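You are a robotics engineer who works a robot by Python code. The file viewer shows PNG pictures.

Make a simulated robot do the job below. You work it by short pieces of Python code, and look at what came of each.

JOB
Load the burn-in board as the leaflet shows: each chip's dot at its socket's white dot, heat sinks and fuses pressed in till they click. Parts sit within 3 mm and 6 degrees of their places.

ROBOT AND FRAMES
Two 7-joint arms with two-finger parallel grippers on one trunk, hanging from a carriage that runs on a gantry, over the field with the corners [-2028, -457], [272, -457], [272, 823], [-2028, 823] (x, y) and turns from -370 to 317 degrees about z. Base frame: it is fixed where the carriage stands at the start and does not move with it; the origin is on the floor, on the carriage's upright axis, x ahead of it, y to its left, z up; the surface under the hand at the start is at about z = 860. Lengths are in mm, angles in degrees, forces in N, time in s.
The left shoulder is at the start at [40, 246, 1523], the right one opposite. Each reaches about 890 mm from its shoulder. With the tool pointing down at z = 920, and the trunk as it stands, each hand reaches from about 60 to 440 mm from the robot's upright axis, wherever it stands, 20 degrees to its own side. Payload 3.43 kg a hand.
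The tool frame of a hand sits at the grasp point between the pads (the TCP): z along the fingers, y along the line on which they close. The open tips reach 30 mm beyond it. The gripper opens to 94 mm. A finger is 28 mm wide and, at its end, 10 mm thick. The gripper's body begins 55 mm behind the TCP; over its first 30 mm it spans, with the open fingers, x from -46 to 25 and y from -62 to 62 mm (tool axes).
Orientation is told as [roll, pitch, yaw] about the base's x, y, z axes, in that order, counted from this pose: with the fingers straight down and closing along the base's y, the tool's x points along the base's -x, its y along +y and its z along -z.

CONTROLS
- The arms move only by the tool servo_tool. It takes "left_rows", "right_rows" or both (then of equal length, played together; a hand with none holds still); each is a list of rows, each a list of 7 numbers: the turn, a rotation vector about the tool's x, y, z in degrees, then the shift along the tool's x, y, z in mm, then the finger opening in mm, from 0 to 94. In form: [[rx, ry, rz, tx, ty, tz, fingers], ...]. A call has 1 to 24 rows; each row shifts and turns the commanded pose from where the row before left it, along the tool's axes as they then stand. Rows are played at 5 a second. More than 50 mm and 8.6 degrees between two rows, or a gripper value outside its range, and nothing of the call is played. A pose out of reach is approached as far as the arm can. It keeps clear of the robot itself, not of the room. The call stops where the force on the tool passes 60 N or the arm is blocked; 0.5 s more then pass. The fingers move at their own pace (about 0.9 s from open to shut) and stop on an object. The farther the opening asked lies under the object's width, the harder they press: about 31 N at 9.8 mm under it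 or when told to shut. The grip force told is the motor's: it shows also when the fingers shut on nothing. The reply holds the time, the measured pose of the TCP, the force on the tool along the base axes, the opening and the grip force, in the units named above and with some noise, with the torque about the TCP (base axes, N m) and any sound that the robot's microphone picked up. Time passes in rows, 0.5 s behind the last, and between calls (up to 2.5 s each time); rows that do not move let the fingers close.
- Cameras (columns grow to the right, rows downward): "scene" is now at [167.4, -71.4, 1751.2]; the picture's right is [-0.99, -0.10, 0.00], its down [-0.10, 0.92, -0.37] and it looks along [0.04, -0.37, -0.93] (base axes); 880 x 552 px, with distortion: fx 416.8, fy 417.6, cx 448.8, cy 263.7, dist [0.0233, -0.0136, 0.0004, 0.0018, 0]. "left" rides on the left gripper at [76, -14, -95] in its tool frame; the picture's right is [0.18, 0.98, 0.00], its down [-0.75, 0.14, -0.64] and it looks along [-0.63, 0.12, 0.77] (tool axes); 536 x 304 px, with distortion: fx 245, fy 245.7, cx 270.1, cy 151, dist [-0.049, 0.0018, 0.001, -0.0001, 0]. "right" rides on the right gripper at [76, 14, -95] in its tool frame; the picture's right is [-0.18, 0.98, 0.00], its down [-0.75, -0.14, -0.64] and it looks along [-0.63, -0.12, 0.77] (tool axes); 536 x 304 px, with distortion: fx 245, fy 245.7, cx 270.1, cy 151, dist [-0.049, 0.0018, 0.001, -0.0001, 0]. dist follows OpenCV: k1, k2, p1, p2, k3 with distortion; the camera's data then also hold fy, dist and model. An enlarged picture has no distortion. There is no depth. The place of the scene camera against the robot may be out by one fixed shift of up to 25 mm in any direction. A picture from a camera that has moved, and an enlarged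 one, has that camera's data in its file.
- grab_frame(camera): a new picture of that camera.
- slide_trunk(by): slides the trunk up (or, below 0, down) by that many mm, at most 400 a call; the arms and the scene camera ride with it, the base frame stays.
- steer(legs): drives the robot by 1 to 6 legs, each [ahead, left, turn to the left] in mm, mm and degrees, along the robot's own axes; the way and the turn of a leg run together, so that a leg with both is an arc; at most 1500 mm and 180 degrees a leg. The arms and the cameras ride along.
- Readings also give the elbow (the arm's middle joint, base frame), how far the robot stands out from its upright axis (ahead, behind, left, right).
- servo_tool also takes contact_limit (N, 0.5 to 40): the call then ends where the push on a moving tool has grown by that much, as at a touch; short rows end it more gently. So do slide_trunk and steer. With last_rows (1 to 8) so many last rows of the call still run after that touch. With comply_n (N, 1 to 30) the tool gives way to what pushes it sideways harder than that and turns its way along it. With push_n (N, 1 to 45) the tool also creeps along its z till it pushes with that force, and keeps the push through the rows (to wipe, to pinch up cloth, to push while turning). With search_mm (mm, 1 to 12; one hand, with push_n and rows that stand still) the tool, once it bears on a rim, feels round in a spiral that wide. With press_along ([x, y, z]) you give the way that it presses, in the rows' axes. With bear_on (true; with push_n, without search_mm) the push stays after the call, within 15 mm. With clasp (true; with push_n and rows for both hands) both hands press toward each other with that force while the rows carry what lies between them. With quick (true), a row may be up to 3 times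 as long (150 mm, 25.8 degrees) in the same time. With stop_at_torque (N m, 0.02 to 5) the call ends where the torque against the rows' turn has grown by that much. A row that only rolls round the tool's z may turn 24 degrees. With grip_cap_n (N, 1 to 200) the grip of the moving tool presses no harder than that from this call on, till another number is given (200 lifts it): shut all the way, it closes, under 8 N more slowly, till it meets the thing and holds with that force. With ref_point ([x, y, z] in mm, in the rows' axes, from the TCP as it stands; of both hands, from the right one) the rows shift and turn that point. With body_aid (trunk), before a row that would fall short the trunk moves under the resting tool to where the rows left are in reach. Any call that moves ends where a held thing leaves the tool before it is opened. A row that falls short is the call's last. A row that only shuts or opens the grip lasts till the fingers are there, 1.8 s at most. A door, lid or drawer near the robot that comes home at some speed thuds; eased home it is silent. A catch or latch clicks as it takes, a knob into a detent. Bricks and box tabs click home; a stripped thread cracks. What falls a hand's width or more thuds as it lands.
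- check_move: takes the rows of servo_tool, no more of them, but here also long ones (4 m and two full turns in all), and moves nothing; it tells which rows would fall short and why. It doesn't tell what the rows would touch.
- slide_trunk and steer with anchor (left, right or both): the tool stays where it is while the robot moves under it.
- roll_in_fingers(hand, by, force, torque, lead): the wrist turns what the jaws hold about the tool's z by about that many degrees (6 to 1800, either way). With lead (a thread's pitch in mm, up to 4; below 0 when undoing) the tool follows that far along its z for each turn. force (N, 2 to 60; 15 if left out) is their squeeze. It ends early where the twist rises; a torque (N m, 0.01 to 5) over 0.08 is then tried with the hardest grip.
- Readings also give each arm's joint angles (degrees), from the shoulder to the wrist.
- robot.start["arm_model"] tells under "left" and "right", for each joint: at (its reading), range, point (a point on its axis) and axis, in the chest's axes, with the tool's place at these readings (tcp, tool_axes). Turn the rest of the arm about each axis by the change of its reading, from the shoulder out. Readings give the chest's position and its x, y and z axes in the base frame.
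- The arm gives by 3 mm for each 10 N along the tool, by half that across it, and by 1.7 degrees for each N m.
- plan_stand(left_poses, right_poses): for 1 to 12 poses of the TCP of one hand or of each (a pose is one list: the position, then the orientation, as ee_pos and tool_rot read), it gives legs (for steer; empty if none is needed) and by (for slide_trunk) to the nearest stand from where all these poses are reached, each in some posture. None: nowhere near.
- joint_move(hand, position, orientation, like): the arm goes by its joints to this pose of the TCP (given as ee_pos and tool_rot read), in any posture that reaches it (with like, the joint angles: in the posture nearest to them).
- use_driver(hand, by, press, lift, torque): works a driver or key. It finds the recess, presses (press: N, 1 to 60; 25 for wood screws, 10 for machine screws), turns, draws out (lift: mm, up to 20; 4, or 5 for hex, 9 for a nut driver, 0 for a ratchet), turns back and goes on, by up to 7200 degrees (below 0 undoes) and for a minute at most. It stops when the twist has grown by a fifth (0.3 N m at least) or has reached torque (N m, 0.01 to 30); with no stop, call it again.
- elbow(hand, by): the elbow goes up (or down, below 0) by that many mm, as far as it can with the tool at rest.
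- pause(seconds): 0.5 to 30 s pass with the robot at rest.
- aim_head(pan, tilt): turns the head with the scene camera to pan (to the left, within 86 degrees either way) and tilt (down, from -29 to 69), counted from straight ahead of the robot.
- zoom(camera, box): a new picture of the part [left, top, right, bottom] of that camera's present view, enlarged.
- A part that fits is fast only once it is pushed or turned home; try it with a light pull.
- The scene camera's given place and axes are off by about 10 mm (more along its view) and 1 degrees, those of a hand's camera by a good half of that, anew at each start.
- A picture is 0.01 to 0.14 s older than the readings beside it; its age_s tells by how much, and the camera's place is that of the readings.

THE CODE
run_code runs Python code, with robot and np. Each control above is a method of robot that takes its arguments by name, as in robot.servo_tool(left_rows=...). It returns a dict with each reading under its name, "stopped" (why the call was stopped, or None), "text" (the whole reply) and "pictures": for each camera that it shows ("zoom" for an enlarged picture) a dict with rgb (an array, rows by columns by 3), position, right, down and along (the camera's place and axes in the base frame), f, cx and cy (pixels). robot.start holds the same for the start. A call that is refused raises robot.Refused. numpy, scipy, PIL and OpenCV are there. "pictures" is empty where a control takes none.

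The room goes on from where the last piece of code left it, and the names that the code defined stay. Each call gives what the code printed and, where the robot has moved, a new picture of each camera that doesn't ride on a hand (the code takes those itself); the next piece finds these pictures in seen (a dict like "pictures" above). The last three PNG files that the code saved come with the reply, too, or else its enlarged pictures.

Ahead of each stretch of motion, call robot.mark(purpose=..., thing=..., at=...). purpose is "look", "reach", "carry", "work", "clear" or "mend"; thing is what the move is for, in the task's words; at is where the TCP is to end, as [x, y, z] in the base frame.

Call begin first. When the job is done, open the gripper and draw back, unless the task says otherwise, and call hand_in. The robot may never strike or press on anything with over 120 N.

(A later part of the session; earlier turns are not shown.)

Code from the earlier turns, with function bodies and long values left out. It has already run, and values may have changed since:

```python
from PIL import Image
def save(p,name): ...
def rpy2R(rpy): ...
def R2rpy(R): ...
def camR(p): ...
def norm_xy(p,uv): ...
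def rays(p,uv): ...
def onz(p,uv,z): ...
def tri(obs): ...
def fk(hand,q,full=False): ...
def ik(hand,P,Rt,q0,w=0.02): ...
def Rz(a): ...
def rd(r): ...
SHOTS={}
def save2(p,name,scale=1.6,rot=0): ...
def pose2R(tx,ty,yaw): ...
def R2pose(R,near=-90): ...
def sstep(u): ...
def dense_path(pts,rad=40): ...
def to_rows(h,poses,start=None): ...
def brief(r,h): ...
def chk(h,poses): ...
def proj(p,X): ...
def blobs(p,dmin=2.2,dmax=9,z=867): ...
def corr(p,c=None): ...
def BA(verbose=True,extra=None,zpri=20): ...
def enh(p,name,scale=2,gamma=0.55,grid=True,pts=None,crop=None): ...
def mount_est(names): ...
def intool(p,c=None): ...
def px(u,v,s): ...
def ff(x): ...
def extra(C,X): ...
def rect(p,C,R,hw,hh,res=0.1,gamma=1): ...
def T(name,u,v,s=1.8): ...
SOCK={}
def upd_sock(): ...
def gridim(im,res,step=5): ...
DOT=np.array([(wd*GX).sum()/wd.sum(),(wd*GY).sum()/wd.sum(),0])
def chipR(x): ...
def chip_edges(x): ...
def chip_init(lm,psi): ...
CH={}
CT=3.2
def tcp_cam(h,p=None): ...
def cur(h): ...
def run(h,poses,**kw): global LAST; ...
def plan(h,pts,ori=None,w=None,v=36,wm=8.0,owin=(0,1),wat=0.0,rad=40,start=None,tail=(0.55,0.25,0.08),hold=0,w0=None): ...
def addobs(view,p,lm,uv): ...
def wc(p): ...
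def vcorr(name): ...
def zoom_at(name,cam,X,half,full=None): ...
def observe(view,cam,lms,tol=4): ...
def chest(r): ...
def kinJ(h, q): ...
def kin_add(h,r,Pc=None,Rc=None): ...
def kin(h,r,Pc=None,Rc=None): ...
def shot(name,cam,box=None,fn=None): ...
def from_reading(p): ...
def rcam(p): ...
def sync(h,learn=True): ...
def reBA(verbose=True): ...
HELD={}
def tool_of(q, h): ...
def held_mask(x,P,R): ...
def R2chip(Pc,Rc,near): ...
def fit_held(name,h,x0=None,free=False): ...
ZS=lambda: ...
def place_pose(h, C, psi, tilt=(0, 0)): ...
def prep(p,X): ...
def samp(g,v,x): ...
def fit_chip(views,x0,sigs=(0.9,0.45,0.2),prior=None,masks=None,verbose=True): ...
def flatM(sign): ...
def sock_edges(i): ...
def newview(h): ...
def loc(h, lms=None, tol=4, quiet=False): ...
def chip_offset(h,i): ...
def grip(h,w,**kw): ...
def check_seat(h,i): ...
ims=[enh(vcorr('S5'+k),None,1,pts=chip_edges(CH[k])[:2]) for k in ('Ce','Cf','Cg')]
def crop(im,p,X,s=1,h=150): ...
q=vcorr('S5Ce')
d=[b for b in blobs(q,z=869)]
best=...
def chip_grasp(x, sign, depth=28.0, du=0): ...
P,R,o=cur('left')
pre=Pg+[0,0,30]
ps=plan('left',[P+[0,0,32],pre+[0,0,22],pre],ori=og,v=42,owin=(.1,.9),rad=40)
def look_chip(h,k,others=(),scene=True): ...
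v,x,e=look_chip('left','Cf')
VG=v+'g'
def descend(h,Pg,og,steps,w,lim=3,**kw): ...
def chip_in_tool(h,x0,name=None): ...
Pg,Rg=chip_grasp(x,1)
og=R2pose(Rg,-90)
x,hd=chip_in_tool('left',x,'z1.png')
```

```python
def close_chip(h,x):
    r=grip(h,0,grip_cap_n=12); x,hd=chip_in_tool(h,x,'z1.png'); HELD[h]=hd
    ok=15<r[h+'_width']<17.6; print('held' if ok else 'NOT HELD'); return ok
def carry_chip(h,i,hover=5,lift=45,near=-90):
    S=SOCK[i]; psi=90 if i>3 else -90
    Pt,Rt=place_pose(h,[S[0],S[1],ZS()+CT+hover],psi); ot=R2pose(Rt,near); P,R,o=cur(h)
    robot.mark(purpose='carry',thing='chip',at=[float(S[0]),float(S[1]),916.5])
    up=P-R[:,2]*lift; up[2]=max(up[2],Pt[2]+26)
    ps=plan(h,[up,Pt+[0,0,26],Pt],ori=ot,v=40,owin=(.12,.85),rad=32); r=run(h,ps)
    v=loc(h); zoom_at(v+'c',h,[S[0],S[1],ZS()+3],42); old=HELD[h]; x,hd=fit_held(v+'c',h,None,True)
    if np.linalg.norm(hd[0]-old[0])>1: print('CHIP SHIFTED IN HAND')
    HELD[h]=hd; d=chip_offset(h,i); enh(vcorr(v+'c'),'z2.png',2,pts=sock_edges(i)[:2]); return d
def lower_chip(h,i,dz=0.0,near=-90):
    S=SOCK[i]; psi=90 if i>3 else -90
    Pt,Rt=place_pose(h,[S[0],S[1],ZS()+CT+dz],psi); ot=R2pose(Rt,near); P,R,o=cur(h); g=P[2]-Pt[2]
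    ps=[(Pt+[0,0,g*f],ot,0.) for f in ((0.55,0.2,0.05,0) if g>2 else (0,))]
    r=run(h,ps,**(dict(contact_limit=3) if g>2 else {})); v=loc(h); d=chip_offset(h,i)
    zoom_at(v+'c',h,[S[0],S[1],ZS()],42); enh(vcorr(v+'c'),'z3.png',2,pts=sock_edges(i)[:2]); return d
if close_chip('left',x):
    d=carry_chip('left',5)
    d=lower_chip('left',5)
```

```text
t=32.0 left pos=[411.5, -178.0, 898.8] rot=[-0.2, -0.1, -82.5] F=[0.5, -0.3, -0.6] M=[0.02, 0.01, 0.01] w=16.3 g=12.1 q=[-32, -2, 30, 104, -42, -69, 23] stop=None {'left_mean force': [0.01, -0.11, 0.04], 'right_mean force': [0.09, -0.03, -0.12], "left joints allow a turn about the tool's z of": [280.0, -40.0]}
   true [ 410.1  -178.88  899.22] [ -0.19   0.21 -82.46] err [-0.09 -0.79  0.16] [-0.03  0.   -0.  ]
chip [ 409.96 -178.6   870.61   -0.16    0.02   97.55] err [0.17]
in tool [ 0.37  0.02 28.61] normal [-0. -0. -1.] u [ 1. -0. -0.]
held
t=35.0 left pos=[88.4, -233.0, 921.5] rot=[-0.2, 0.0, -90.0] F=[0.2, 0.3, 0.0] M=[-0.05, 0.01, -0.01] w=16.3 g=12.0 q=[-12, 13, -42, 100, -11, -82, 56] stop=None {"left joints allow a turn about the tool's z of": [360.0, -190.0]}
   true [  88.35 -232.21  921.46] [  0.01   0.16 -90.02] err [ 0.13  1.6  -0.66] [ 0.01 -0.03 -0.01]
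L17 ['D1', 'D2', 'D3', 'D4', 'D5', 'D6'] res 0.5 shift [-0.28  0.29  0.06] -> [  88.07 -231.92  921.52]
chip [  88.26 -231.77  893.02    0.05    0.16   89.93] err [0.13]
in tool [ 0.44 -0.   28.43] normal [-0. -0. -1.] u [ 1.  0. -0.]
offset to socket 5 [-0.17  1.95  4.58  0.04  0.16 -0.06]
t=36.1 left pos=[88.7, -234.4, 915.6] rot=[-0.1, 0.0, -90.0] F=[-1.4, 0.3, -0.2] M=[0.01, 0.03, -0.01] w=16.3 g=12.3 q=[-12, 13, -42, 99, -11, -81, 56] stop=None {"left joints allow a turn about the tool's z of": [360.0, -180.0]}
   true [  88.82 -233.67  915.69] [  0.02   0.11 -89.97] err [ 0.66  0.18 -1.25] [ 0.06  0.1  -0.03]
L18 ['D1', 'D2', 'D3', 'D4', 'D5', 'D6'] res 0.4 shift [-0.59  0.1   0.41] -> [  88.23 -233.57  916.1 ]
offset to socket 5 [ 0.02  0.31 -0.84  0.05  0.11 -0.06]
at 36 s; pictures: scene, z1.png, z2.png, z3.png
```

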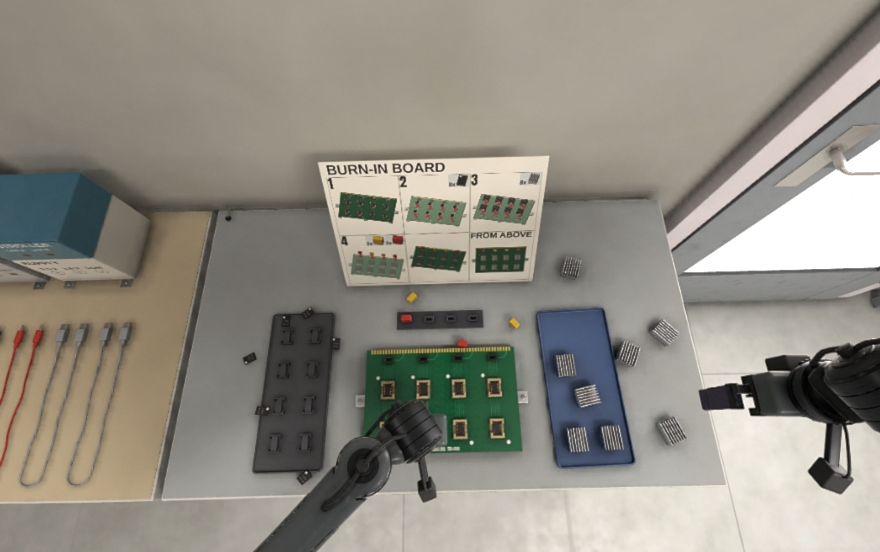

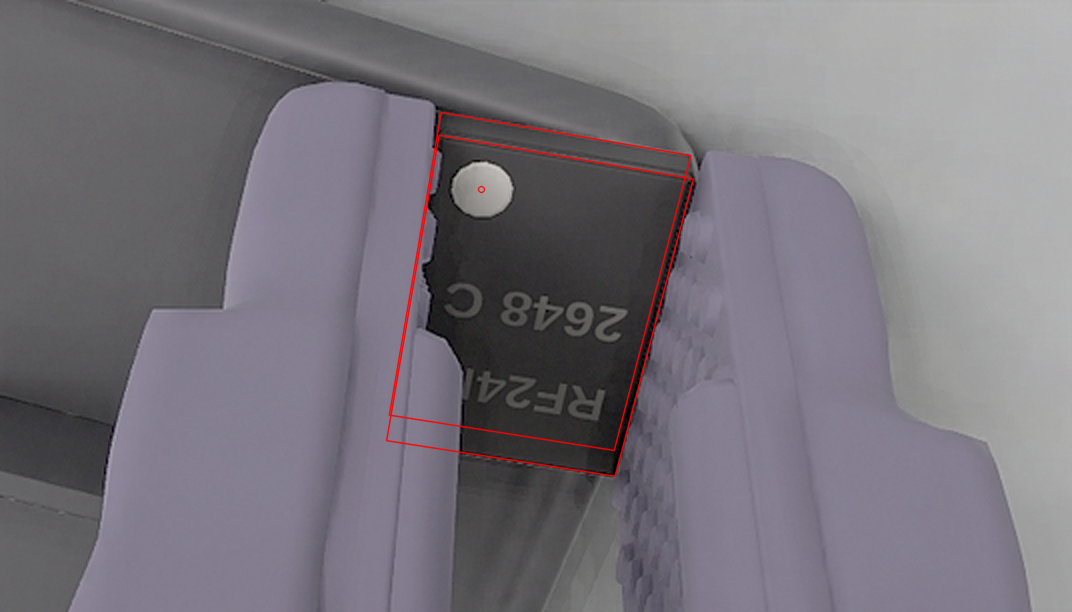

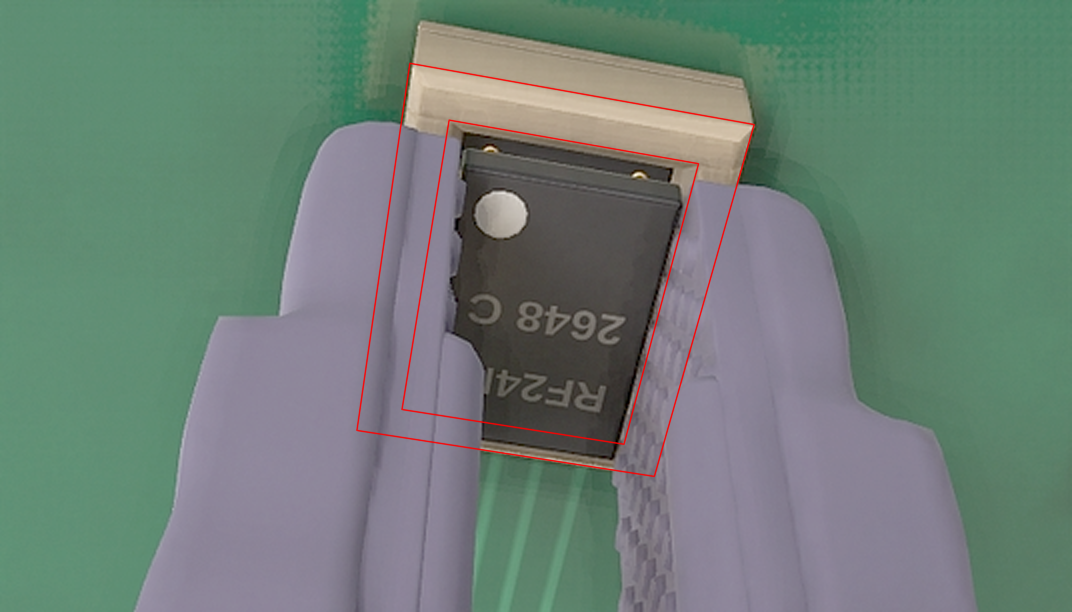

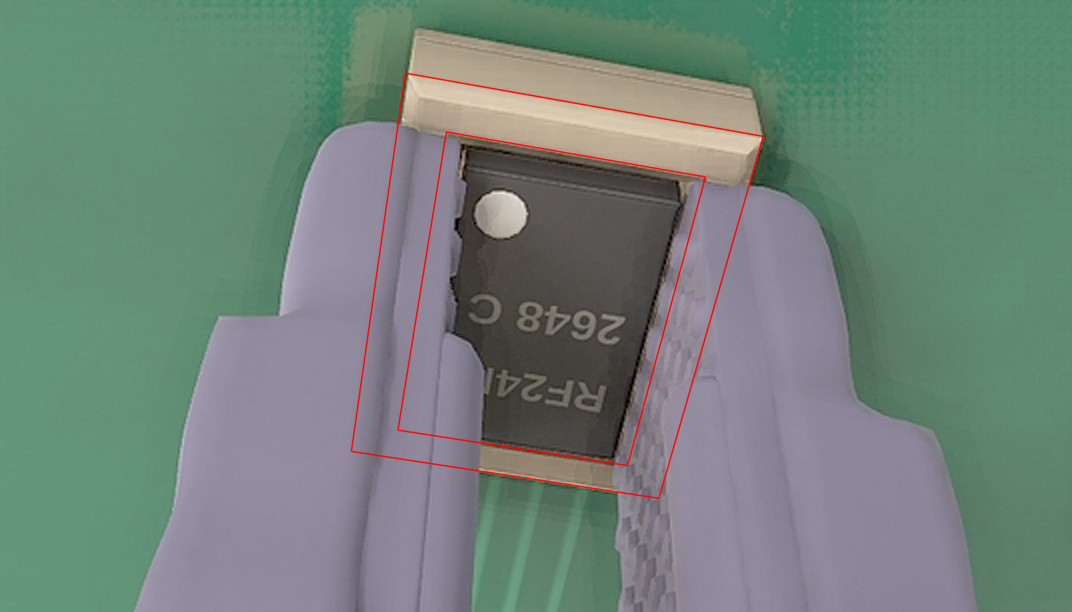

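```python
def release_chip(h,i,w=26):
    robot.mark(purpose='clear',thing='chip',at=[float(a) for a in cur(h)[0]])
    r=grip(h,w); Image.fromarray(check_seat(h,i)).save('z1.png')
release_chip('left',5)
x,e=fit_chip([vcorr(VG)],CH['Cg']); x2,e=fit_chip([vcorr(VG),vcorr('S5Cg')],CH['Cg'])
print(np.vstack(chip_edges(x)[1][:4]))
CH['Cg']=x; enh(vcorr(VG),'z2.png',2,pts=chip_edges(x))
```

```text
t=36.9 left pos=[88.3, -234.3, 915.6] rot=[0.4, 0.1, -90.0] F=[-0.5, 0.0, 0.0] M=[0.03, -0.01, -0.02] w=26.2 g=0.1 q=[-11, 13, -42, 99, -11, -82, 56] stop=None {'left_mean force': [0.02, 0.12, 0.04], 'right_mean force': [0.16, -0.21, -0.01], "left joints allow a turn about the tool's z of": [360.0, -180.0]}
   true [  88.45 -233.66  915.7 ] [  0.02  -0.4  -89.99] err [ 0.22 -0.09 -0.4 ] [ 0.01 -0.52  0.01]
L19 ['D1', 'D3', 'D4', 'D5', 'D6'] res 0.5 shift [-0.65  0.17  0.36] -> [  87.8  -233.49  916.06]
chip [  87.98 -233.01  884.59    0.02    0.03   89.94] err [0.06]
seat 5 [-0.17  0.43  0.49  0.02  0.03 -0.06]
chip [ 317.6  -155.38  868.07  -21.02   -0.13 -142.54] err [0.22]
chip [ 317.93 -155.15  868.77  -19.91   -0.84 -142.8 ] err [0.23 0.2 ]
[[ 313.01 -169.65  870.11]
 [ 302.85 -157.26  865.33]
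 [ 322.21 -143.41  860.05]
 [ 332.37 -155.8   864.83]]
at 37 s; pictures: scene, z1.png, z2.png
```

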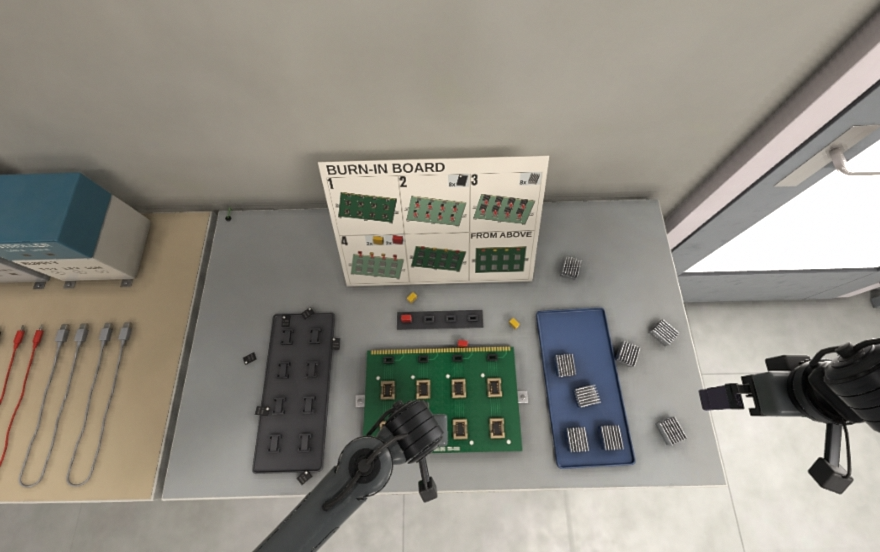

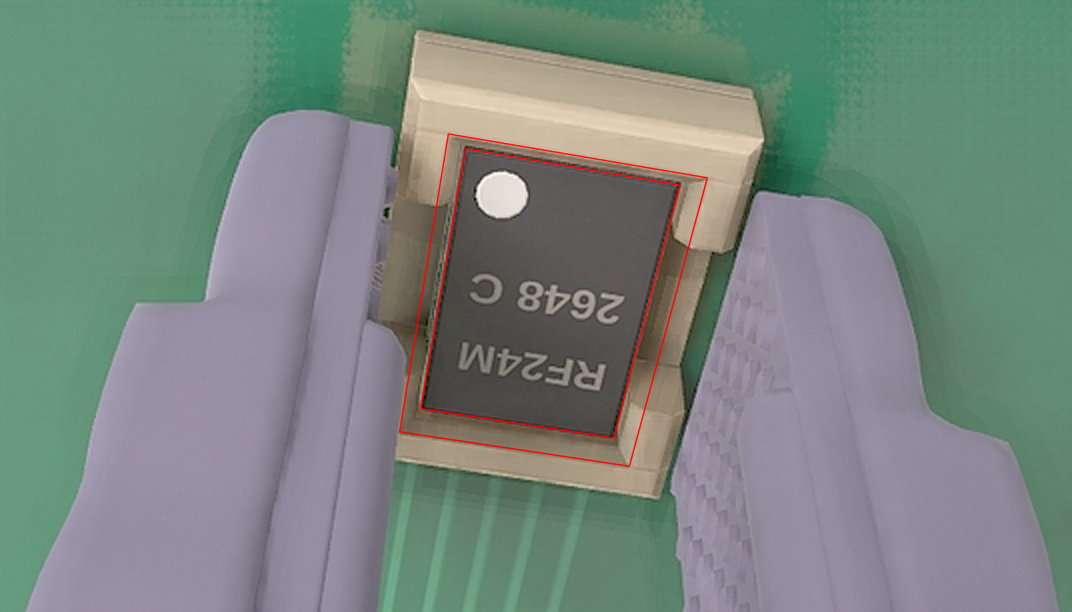

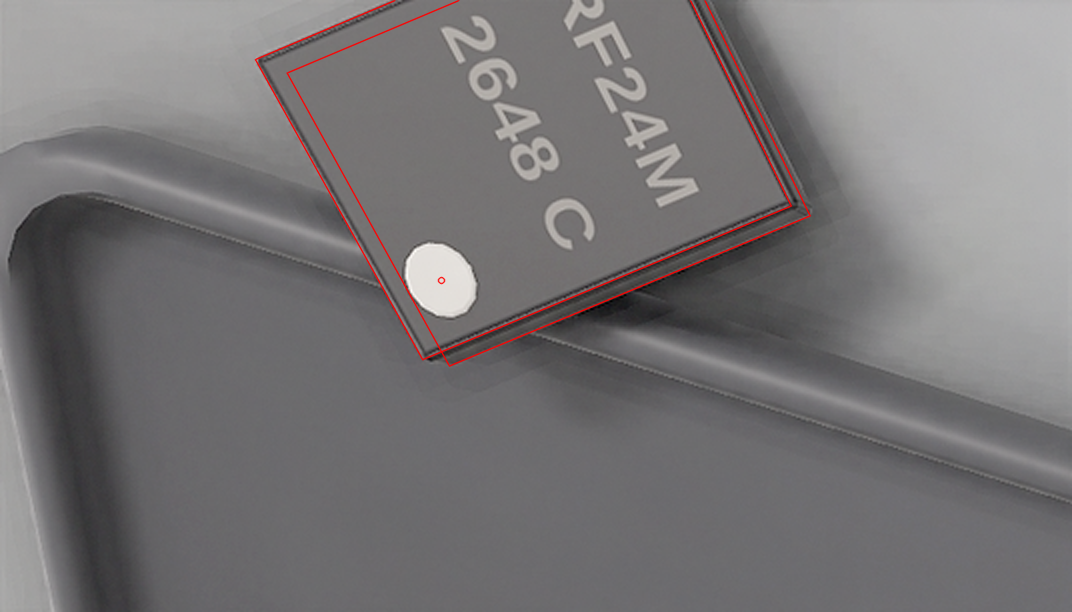

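```python
def tips(P,R,w,th=10):
    return np.array([[P+R@[sx*14,s*(w/2+k),30.6] for sx,k in((1,0),(1,th),(-1,th),(-1,0),(1,0))] for s in(-1,1)])
x=CH['Cg']; Pg,Rg=chip_grasp(x,-1,28.3,13); og=R2pose(Rg,-140); print(Pg,og); print(tips(Pg,Rg,22)[:,:4])
P,R,o=cur('left'); pre=Pg-Rg[:,2]*26
ps=plan('left',[P+[0,0,34],pre-Rg[:,2]*25,pre],ori=og,w=22,wat=.4,v=40,owin=(.1,.9),rad=40); print(len(ps)); chk('left',ps)
robot.mark(purpose='reach',thing='chip',at=[float(a) for a in Pg])
r=run('left',ps)
v,x,e=look_chip('left','Cg'); enh(vcorr(v+'c'),'z1.png',2,pts=chip_edges(x)); save(SHOTS[v],'l.png')
```

```text
[ 307.22 -152.61  897.3 ] [ -21.02   -0.13 -142.54]
[[[ 311.72 -147.49  862.56]
  [ 305.64 -140.08  859.7 ]
  [ 283.41 -155.99  865.76]
  [ 289.48 -163.4   868.62]]

 [[ 325.09 -163.79  868.85]
  [ 331.17 -171.19  871.71]
  [ 308.94 -187.1   877.77]
  [ 302.86 -179.69  874.91]]]
12
every row is in reach
t=39.6 left pos=[308.4, -143.2, 921.5] rot=[16.9, -12.6, -144.2] F=[0.0, -0.6, 0.2] M=[-0.03, -0.04, 0.01] w=22.2 g=0.0 q=[8, 61, -100, 114, 36, -50, 16] stop=None {"left joints allow a turn about the tool's z of": [210.0, -230.0]}
   true [ 307.98 -142.78  921.25] [ -20.93   -0.06 -142.33] err [ 0.82  0.51 -0.32] [0.09 0.07 0.21]
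chip [ 318.95 -155.16  867.48  -19.9     0.46 -142.79] err [0.05]
moved by [ 1.34  0.22 -0.58  1.12  0.58 -0.25]
at 40 s; pictures: scene, z1.png, l.png
```

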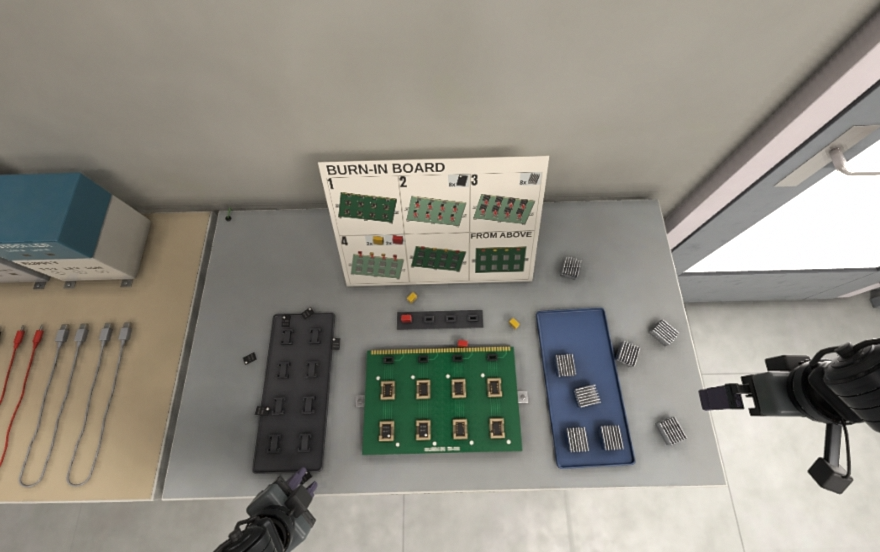

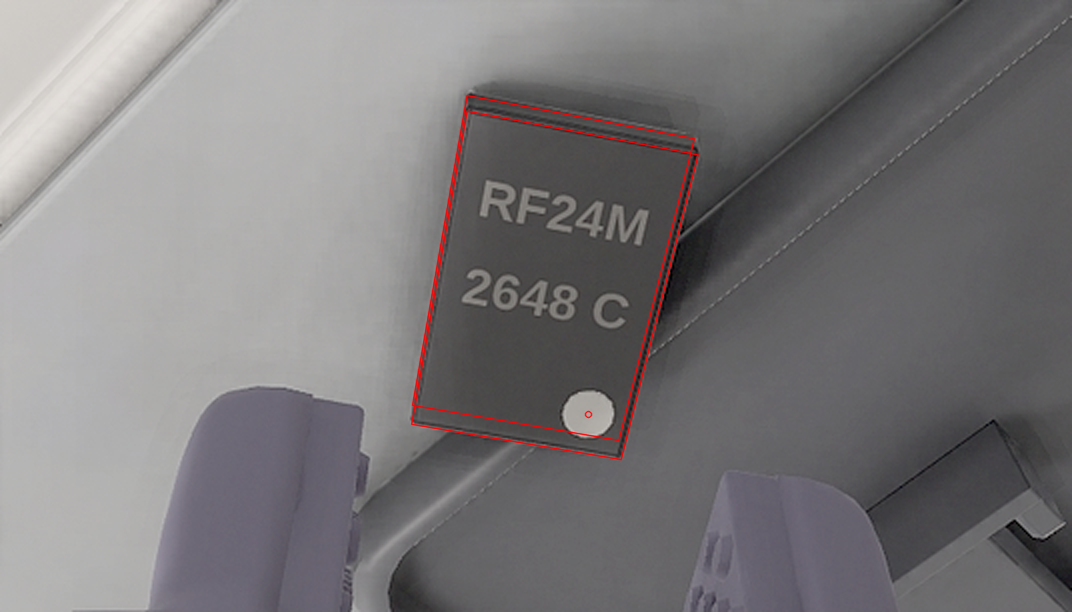

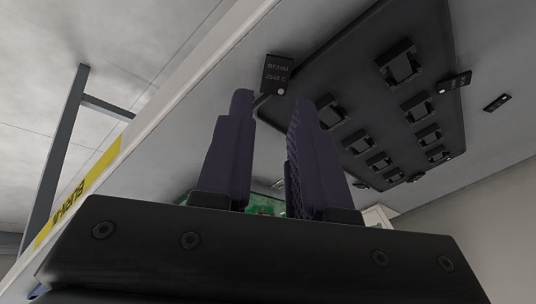

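```python
CH['Cg']=x
zoom_at(v+'e','left',CH['Ce'][:3],26); VE=v+'e'
Pg,Rg=chip_grasp(x,-1,28.1,13); og=R2pose(Rg,-140); print(tips(Pg,Rg,22)[0,:4])
r=descend('left',Pg,og,(20,15,10,6.5,3.8,1.8,0.6,0),22)
x,hd=chip_in_tool('left',x,'z1.png')
```

```text
[[ 313.06 -147.19  861.99]
 [ 307.   -139.7   859.33]
 [ 284.72 -155.59  865.27]
 [ 290.78 -163.09  867.93]]
t=41.6 left pos=[309.4, -153.3, 896.6] rot=[15.8, -12.3, -144.4] F=[0.6, 0.4, -0.1] M=[-0.01, 0.01, 0.02] w=22.2 g=0.1 q=[8, 59, -98, 110, 28, -48, 22] stop=None {"left joints allow a turn about the tool's z of": [220.0, -230.0]}
   true [ 309.85 -152.87  896.71] [ -19.94    0.41 -142.7 ] err [1.02 0.1  0.04] [-0.04 -0.04  0.09]
chip [ 319.03 -155.04  867.22  -19.88    0.38 -142.85] err [0.05]
in tool [12.33 -0.67 28.39] normal [-0.  0. -1.] u [-1. -0.  0.]
at 42 s; pictures: scene, z1.png
```

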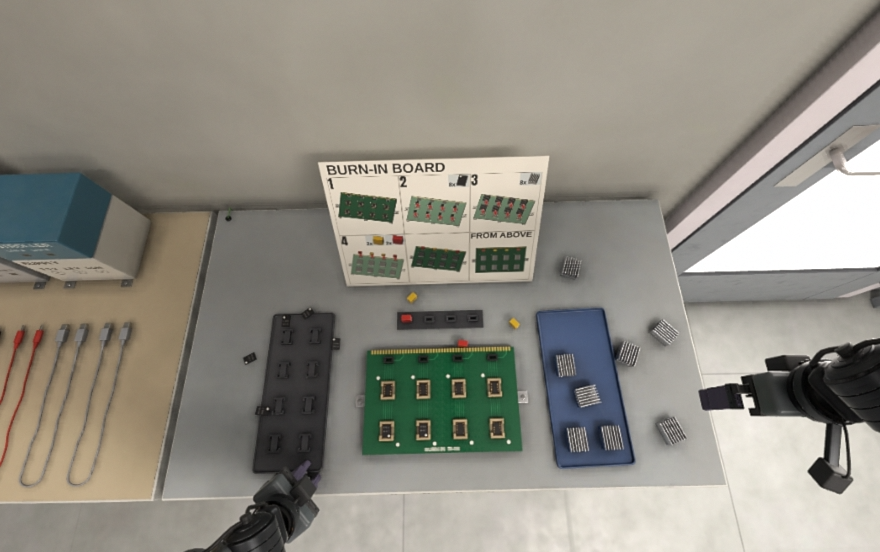

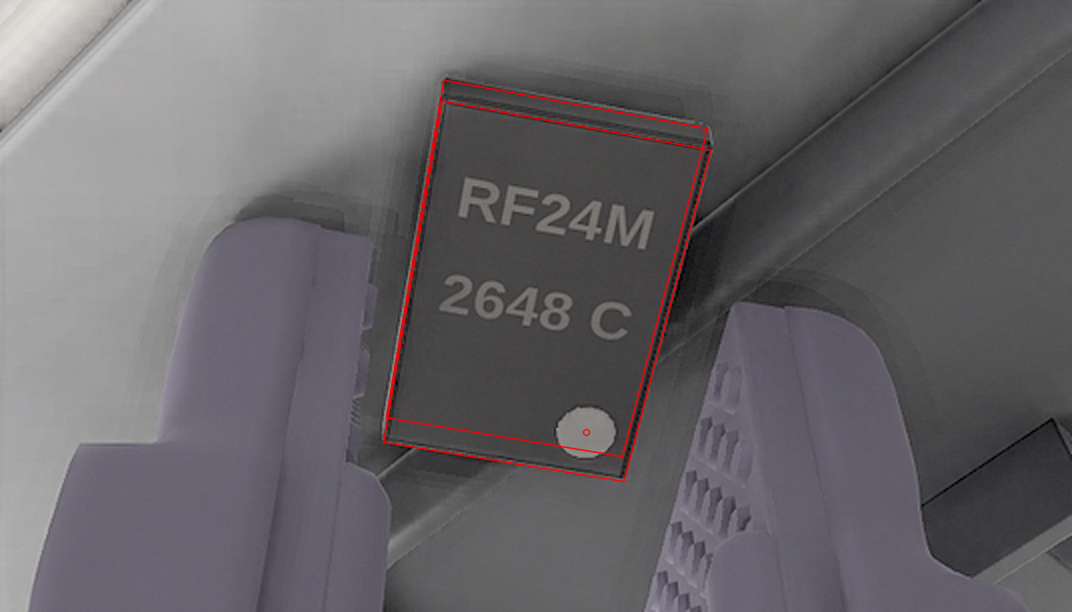

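```python
if close_chip('left',x):
    d=carry_chip('left',1)
    d=lower_chip('left',1)
```

```text
t=42.6 left pos=[309.4, -153.5, 896.5] rot=[15.8, -12.3, -144.4] F=[-0.8, -0.4, -0.4] M=[0.01, 0.04, 0.03] w=16.4 g=12.9 q=[8, 59, -98, 110, 28, -48, 22] stop=None {'left_mean force': [0.16, -0.03, -0.03], 'right_mean force': [-0.2, 0.0, -0.07], "left joints allow a turn about the tool's z of": [220.0, -230.0]}
   true [ 309.48 -152.98  896.7 ] [ -19.95    0.45 -142.71] err [-0.36 -0.12 -0.01] [-0.01  0.04 -0.  ]
chip [ 319.2  -155.57  867.49  -21.59   -1.35 -142.57] err [0.07]
in tool [12.47  0.04 28.26] normal [-0.01 -0.04 -1.  ] u [-1.   -0.    0.01]
held
t=45.7 left pos=[88.3, -322.4, 922.7] rot=[-2.4, -0.4, -90.1] F=[-0.5, -1.2, 1.1] M=[0.0, -0.01, -0.03] w=16.4 g=12.1 q=[11, 13, -42, 84, -65, -70, 107] stop=None {"left joints allow a turn about the tool's z of": [350.0, -190.0]}
   true [  88.55 -321.84  922.15] [ -0.38   2.41 -90.12] err [-0.78  0.06  0.31] [ 0.03  0.04 -0.3 ]
L23 ['D0', 'D2', 'D3'] res 0.7 shift [-0.27  0.17 -0.11] -> [  88.28 -321.67  922.04]
chip [  87.37 -309.46  894.03    0.31    0.53  -90.36] err [0.06]
in tool [12.57 -0.02 28.06] normal [-0.01 -0.03 -1.  ] u [-1.   -0.    0.01]
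offset to socket 1 [-1.04  0.36  5.42  0.32  0.52 -0.36]
t=46.7 left pos=[88.3, -322.1, 918.9] rot=[-1.9, -0.3, -89.6] F=[0.4, 0.1, -0.4] M=[0.04, 0.01, 0.02] w=16.4 g=12.0 q=[11, 13, -43, 83, -63, -70, 106] stop=None {"left joints allow a turn about the tool's z of": [350.0, -190.0]}
   true [  88.85 -322.39  918.11] [ -0.39   1.93 -89.59] err [-0.29 -0.53  1.41] [0.31 0.04 0.18]
L24 ['D0', 'D2', 'D3'] res 0.7 shift [-0.71  0.34 -0.45] -> [  88.15 -322.06  917.66]
offset to socket 1 [-1.05 -0.03  1.04  0.34  0.04  0.14]
at 47 s; pictures: scene, z1.png, z2.png, z3.png
```

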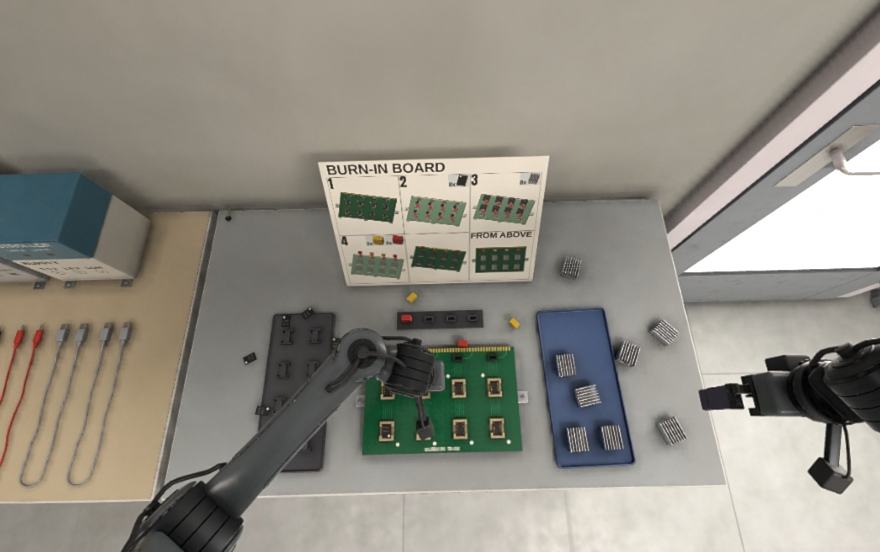

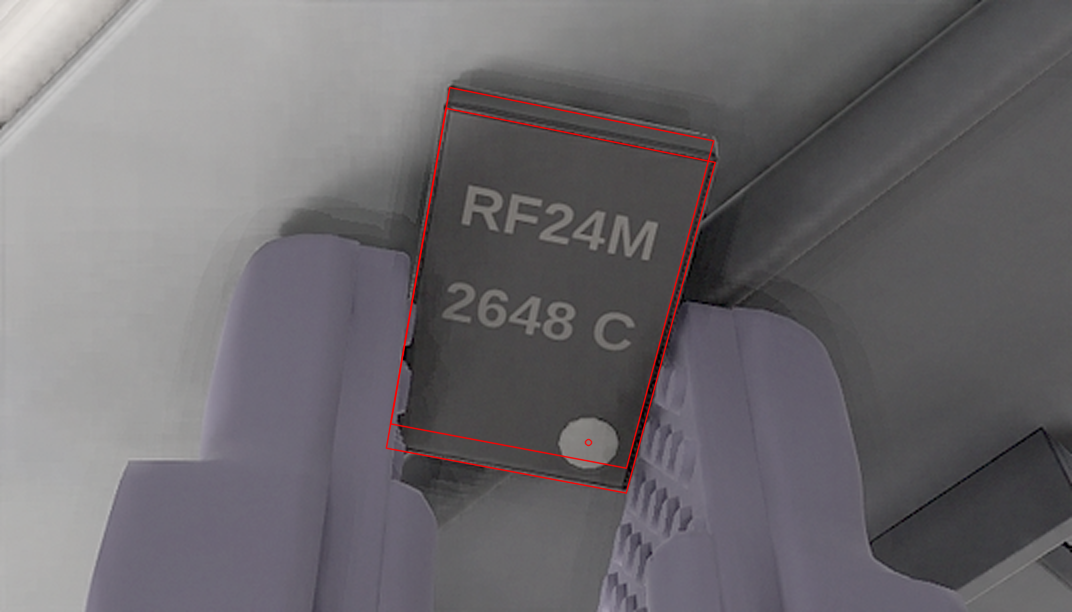

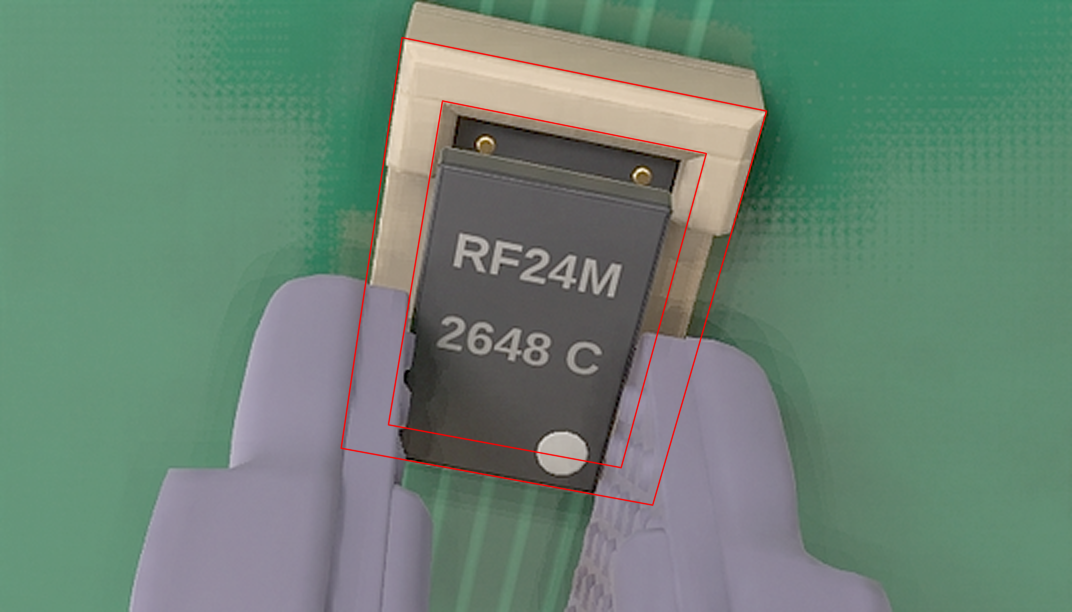

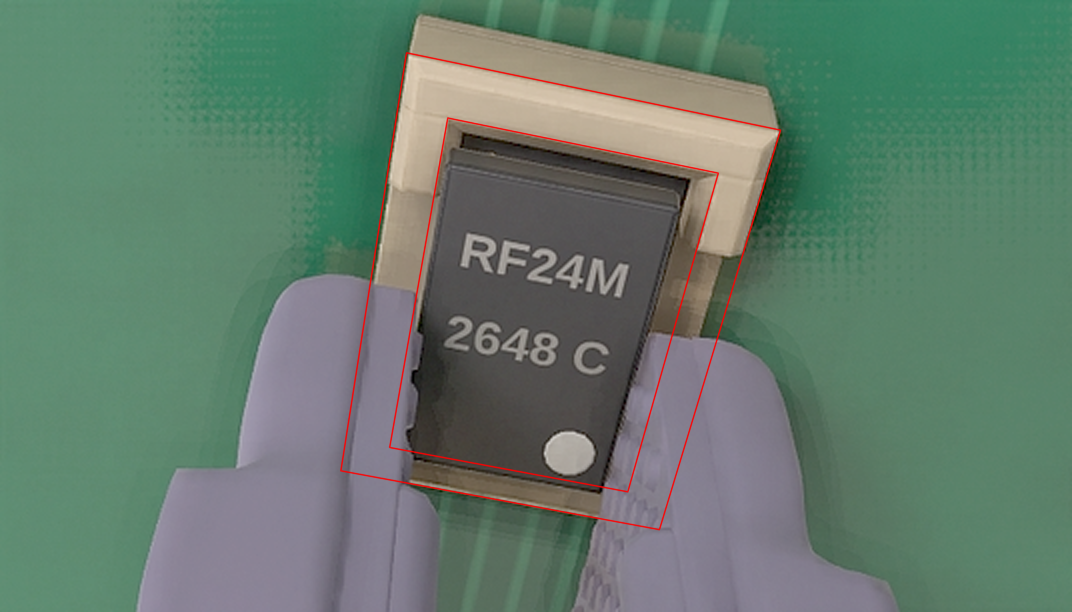

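```python
def finish_chip(h,i,d,w=26,near=-90,tol=0.6):
    for k in range(3):
        if np.abs(d[:2]).max()<tol and abs(d[5])<1.2 and d[2]<1.8: release_chip(h,i,w); return True
        P,R,o=cur(h); o2=o.copy(); o2[2]-=d[5] if abs(d[5])>0.6 else 0
        r=run(h,[(P-[d[0]*0.9,d[1]*0.9,(d[2]-0.3) if d[2]>0.8 else 0],o2,0.)]); v=loc(h); d=chip_offset(h,i)
    print('not released'); return False
finish_chip('left',1,d)
x,e=fit_chip([vcorr(VE)],CH['Ce']); x2,e=fit_chip([vcorr(VE),vcorr('S5Ce')],CH['Ce'])
print(np.vstack(chip_edges(x2)[1][:4]))
enh(vcorr(VE),'z2.png',2,pts=chip_edges(x2))
```

```text
t=47.2 left pos=[89.5, -321.9, 917.0] rot=[-1.9, -0.3, -89.6] F=[0.3, -0.7, 0.3] M=[-0.01, 0.0, -0.01] w=16.4 g=11.5 q=[11, 13, -43, 83, -63, -70, 106] stop=None {"left joints allow a turn about the tool's z of": [350.0, -190.0]}
   true [  89.87 -322.06  916.69] [ -0.32   1.9  -89.67] err [ 0.78 -0.03 -0.23] [ 0.04 -0.02 -0.05]
L25 ['D0', 'D2', 'D3'] res 0.9 shift [-0.83 -0.06 -0.09] -> [  89.04 -322.12  916.6 ]
offset to socket 1 [-0.15 -0.08 -0.01  0.38  0.05  0.12]
t=48.2 left pos=[89.6, -321.6, 917.0] rot=[-1.9, -0.8, -89.6] F=[-0.6, 0.1, -0.3] M=[0.03, 0.01, -0.04] w=26.3 g=0.1 q=[11, 14, -44, 83, -62, -69, 106] stop=None {'left_mean force': [0.23, -0.3, -0.11], 'right_mean force': [-0.27, 0.15, 0.03], "left joints allow a turn about the tool's z of": [350.0, -190.0]}
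   true [  89.53 -321.9   916.98] [ -0.92   1.91 -89.6 ] err [0.49 0.22 0.38] [-0.6  -0.03  0.04]
L26 ['D0', 'D2', 'D3'] res 0.3 shift [-0.47  0.2  -0.47] -> [  89.05 -321.7   916.52]
chip [  88.09 -309.56  884.33   -0.42   -0.04  -89.76] err [0.06]
seat 1 [-0.06  0.08  0.22 -0.42 -0.04  0.24]
chip [ 412.54 -268.84  874.96    2.23   -5.73  174.58] err [0.71]
chip [ 415.11 -278.03  870.03    0.89   -5.91  173.45] err [0.72 0.31]
[[ 402.45 -284.89  865.39]
 [ 404.33 -268.28  865.85]
 [ 428.43 -271.08  868.3 ]
 [ 426.54 -287.69  867.84]]
at 48 s; pictures: scene, z1.png, z2.png
```

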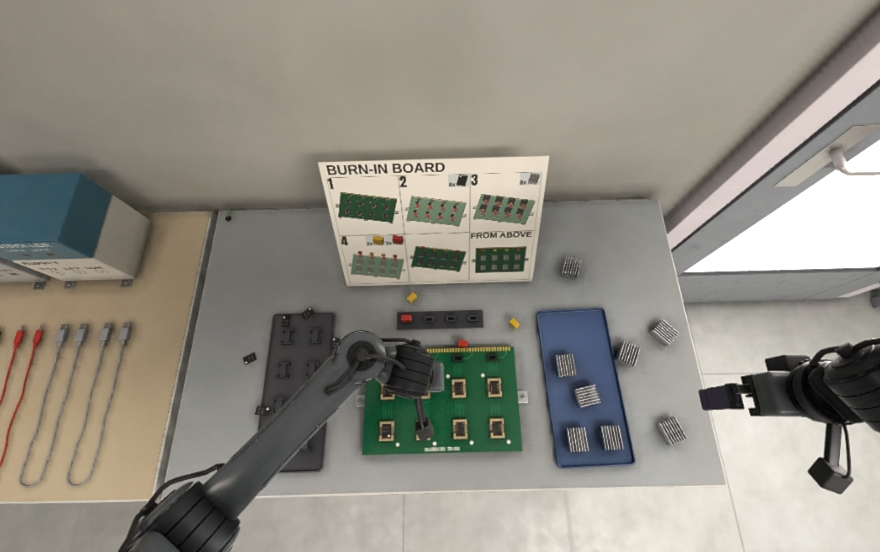

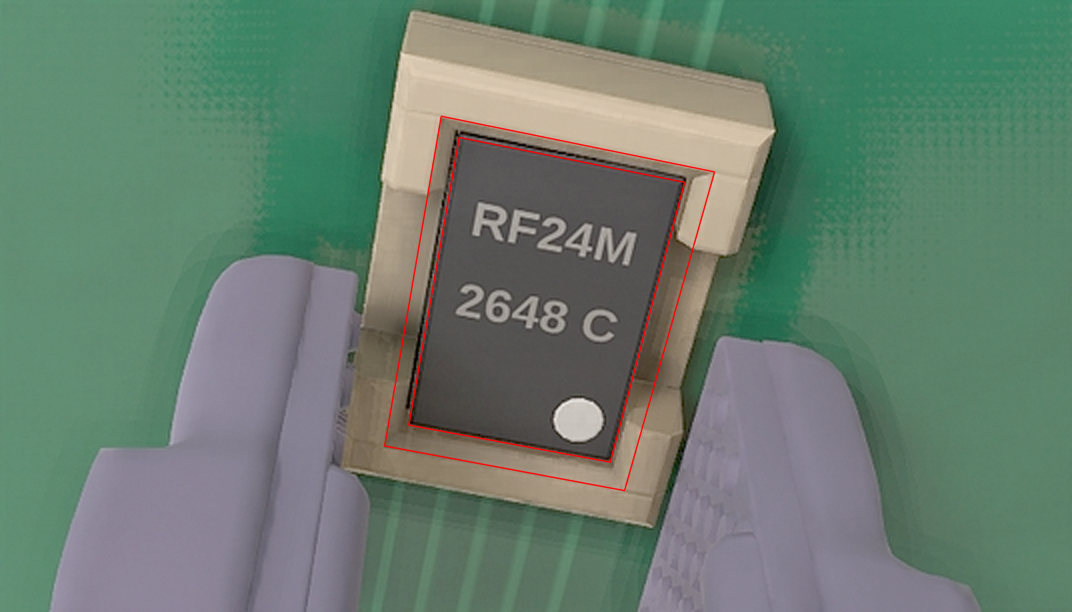

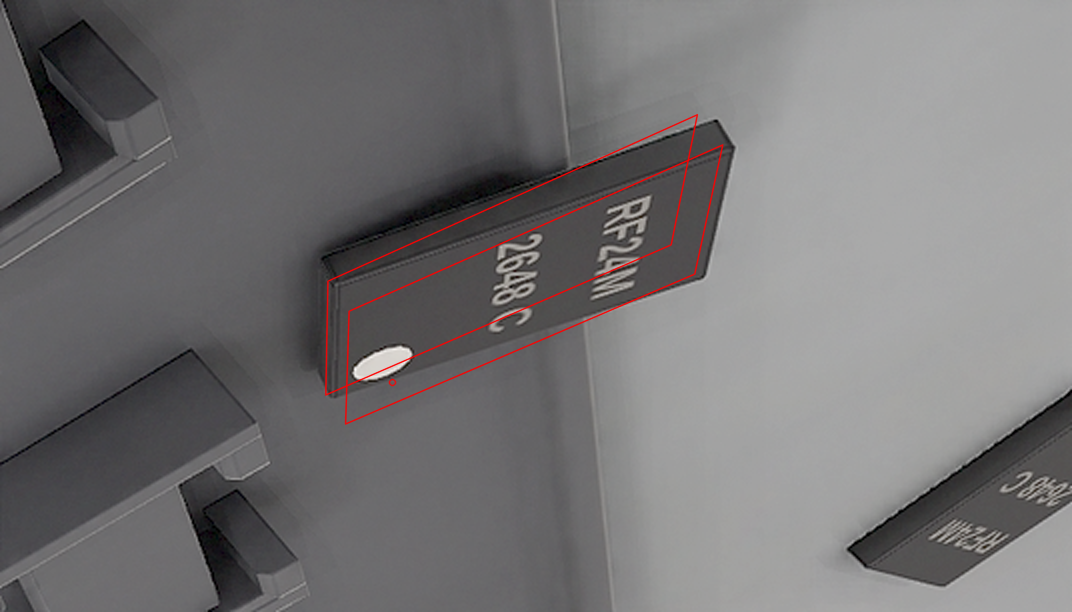

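```python
x0=np.array([415.35,-278.05,869.05,-0.26,-16.3,173.18]); CH['Ce']=x0
Pg,Rg=chip_grasp(x0,1,28.1,-3); og=R2pose(Rg,-20); print(Pg,og)
P,R,o=cur('left'); pre=Pg-Rg[:,2]*28
ps=plan('left',[P+[0,0,34],pre-Rg[:,2]*25,pre],ori=og,v=40,owin=(.06,.92),rad=40); print(len(ps)); c=chk('left',ps)
if 'every row is in reach' in c['text']:
    robot.mark(purpose='reach',thing='chip',at=[float(a) for a in Pg])
    r=run('left',ps)
    v,x,e=look_chip('left','Ce'); enh(vcorr(v+'c'),'z1.png',2,pts=chip_edges(x)); save(SHOTS[v],'l.png')
```

```text
[ 410.32 -278.28  896.86] [ -0.26 -16.3   -6.82]
15
every row is in reach
t=51.5 left pos=[404.7, -279.4, 921.3] rot=[2.1, -16.2, -7.4] F=[-0.8, 0.3, -0.1] M=[0.04, 0.02, -0.02] w=26.3 g=0.0 q=[-20, 27, -4, 100, -42, -78, 139] stop=None {"left joints allow a turn about the tool's z of": [360.0, -160.0]}
   true [ 404.86 -278.92  923.04] [  0.07 -16.34  -7.08] err [ 2.4  -0.77 -0.69] [ 0.33 -0.04 -0.26]
chip [ 413.95 -277.41  869.92   -0.08  -13.19  173.19] err [0.06]
moved by [-1.4   0.64  0.87  0.18  3.11  0.01]
at 52 s; pictures: scene, z1.png, l.png
```

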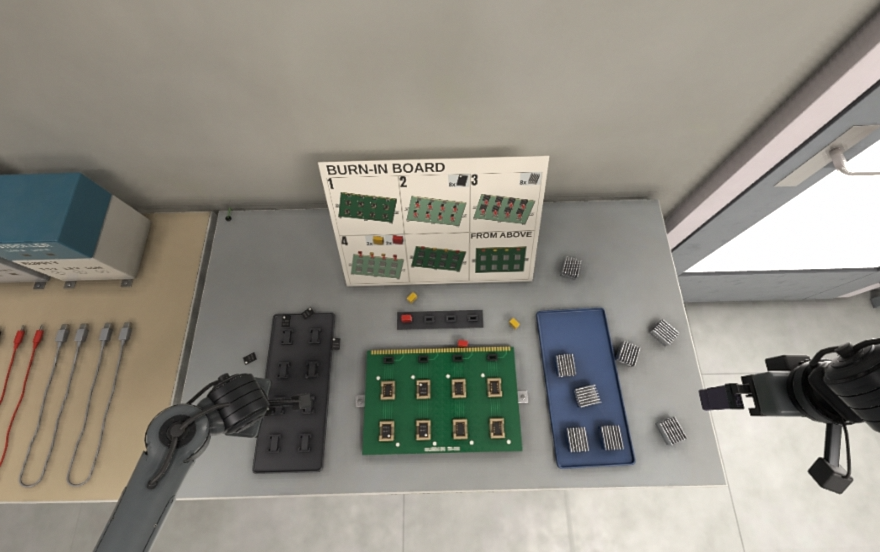

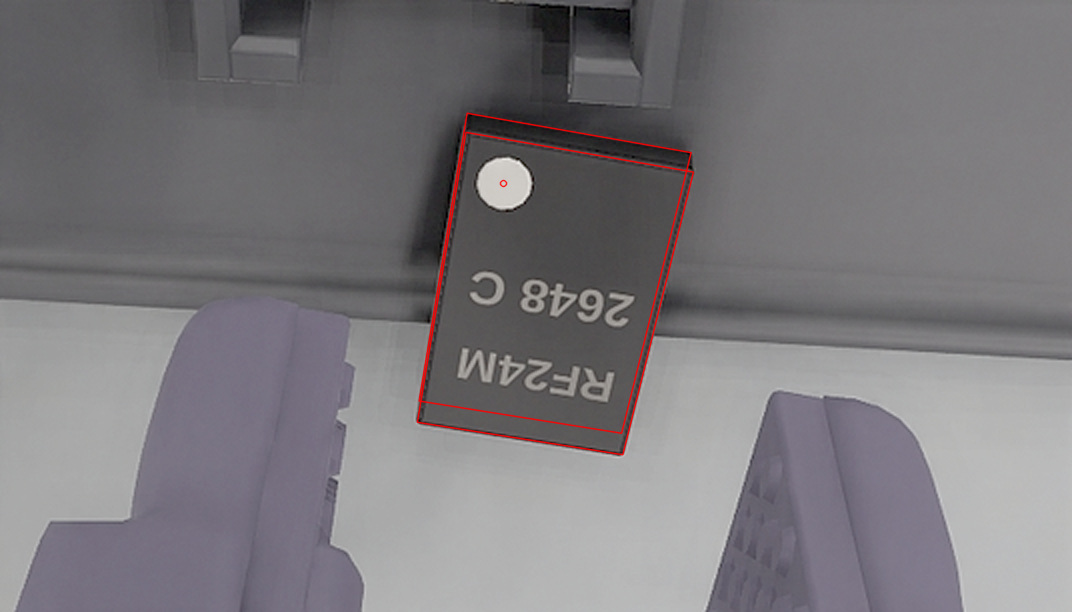

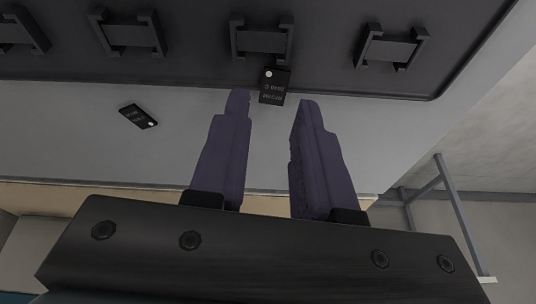

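```python
CH['Ce']=x
zoom_at(v+'a','left',CH['Ca'][:3],26); VA=v+'a'
def ready(hd,ty=1.6):
    ok=27.0<hd[0][2]<29.0 and abs(hd[0][1])<ty and abs(hd[1][2,2])>0.997; print('ready' if ok else 'not ready'); return ok
Pg,Rg=chip_grasp(x,1,28.1,-4); og=R2pose(Rg,-20); print(tips(Pg,Rg,26)[:,:4])
r=descend('left',Pg,og,(20,15,10,6.5,3.8,1.8,0.6,0),26)
x,hd=chip_in_tool('left',x,'z1.png')
if ready(hd) and close_chip('left',x):
    d=carry_chip('left',6)
    d=lower_chip('left',6)
```

```text
[[[ 403.35 -289.13  864.88]
  [ 402.19 -299.06  864.62]
  [ 429.26 -302.38  870.97]
  [ 430.41 -292.45  871.23]]

 [[ 406.35 -263.32  865.55]
  [ 407.51 -253.39  865.81]
  [ 434.58 -256.7   872.15]
  [ 433.42 -266.63  871.9 ]]]
t=53.5 left pos=[410.3, -276.8, 898.3] rot=[1.4, -13.3, -7.0] F=[0.8, 0.0, 0.5] M=[-0.01, -0.01, -0.01] w=26.3 g=0.0 q=[-19, 28, -6, 96, -39, -72, 137] stop=None {"left joints allow a turn about the tool's z of": [360.0, -150.0]}
   true [ 410.54 -277.17  898.51] [ -0.21 -13.36  -6.76] err [-0.86  0.67  0.33] [-0.13 -0.17  0.05]
chip [ 414.18 -277.09  870.02   -0.29  -13.24  173.07] err [0.04]
in tool [ 3.05 -0.18 28.56] normal [-0.  0. -1.] u [ 1.  0. -0.]
ready
t=54.6 left pos=[410.3, -276.8, 898.2] rot=[1.4, -13.3, -7.0] F=[0.2, 0.1, 0.3] M=[0.05, 0.01, 0.03] w=16.8 g=11.8 q=[-19, 28, -6, 96, -39, -71, 137] stop=None {'left_mean force': [0.37, 0.25, -0.06], 'right_mean force': [-0.05, 0.02, -0.11], "left joints allow a turn about the tool's z of": [360.0, -150.0]}
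   true [ 410.36 -277.32  898.45] [ -0.23 -13.33  -6.76] err [-0.18 -0.15 -0.06] [-0.02  0.03 -0.  ]
chip [ 414.03 -277.06  870.12   -0.34  -13.32  173.15] err [0.09]
in tool [ 2.99  0.02 28.41] normal [-0.  0. -1.] u [ 1.  0. -0.]
held
t=58.5 left pos=[16.7, -238.6, 923.4] rot=[-0.1, -0.2, -89.9] F=[0.3, 0.0, -0.5] M=[0.03, 0.01, 0.02] w=16.7 g=11.9 q=[5, 7, -51, 87, -55, -80, 107] stop=None {"left joints allow a turn about the tool's z of": [360.0, -190.0]}
   true [  16.89 -238.29  923.75] [ -0.18   0.12 -89.87] err [ 1.03 -1.93  1.83] [-0.17  0.23  0.06]
L30 ['D2', 'D3', 'D4', 'D5', 'D6', 'D7'] res 1.3 shift [-0.7   0.34 -0.1 ] -> [  16.19 -237.95  923.65]
chip [  16.83 -235.23  895.49   -0.19    0.25   90.09] err [0.06]
in tool [ 3.15  0.01 28.25] normal [ 0.  0. -1.] u [1. 0. 0.]
offset to socket 6 [ 0.2  -1.52  6.89 -0.18  0.24  0.11]
t=59.7 left pos=[15.2, -236.2, 916.7] rot=[0.2, 0.2, -90.0] F=[0.4, -0.2, -0.2] M=[-0.03, -0.02, -0.01] w=16.7 g=11.4 q=[6, 7, -53, 85, -54, -79, 108] stop=None {"left joints allow a turn about the tool's z of": [360.0, -180.0]}
   true [  15.51 -235.51  916.53] [  0.18  -0.27 -89.91] err [-0.36  1.02 -0.22] [ 0.16 -0.14  0.05]
L31 ['D2', 'D3', 'D4', 'D5', 'D6', 'D7'] res 1.8 shift [-0.41 -0.05  0.04] -> [  15.1  -235.55  916.57]
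offset to socket 6 [-0.67  1.06 -0.17  0.18 -0.21  0.09]
at 60 s; pictures: scene, z1.png, z2.png, z3.png
```

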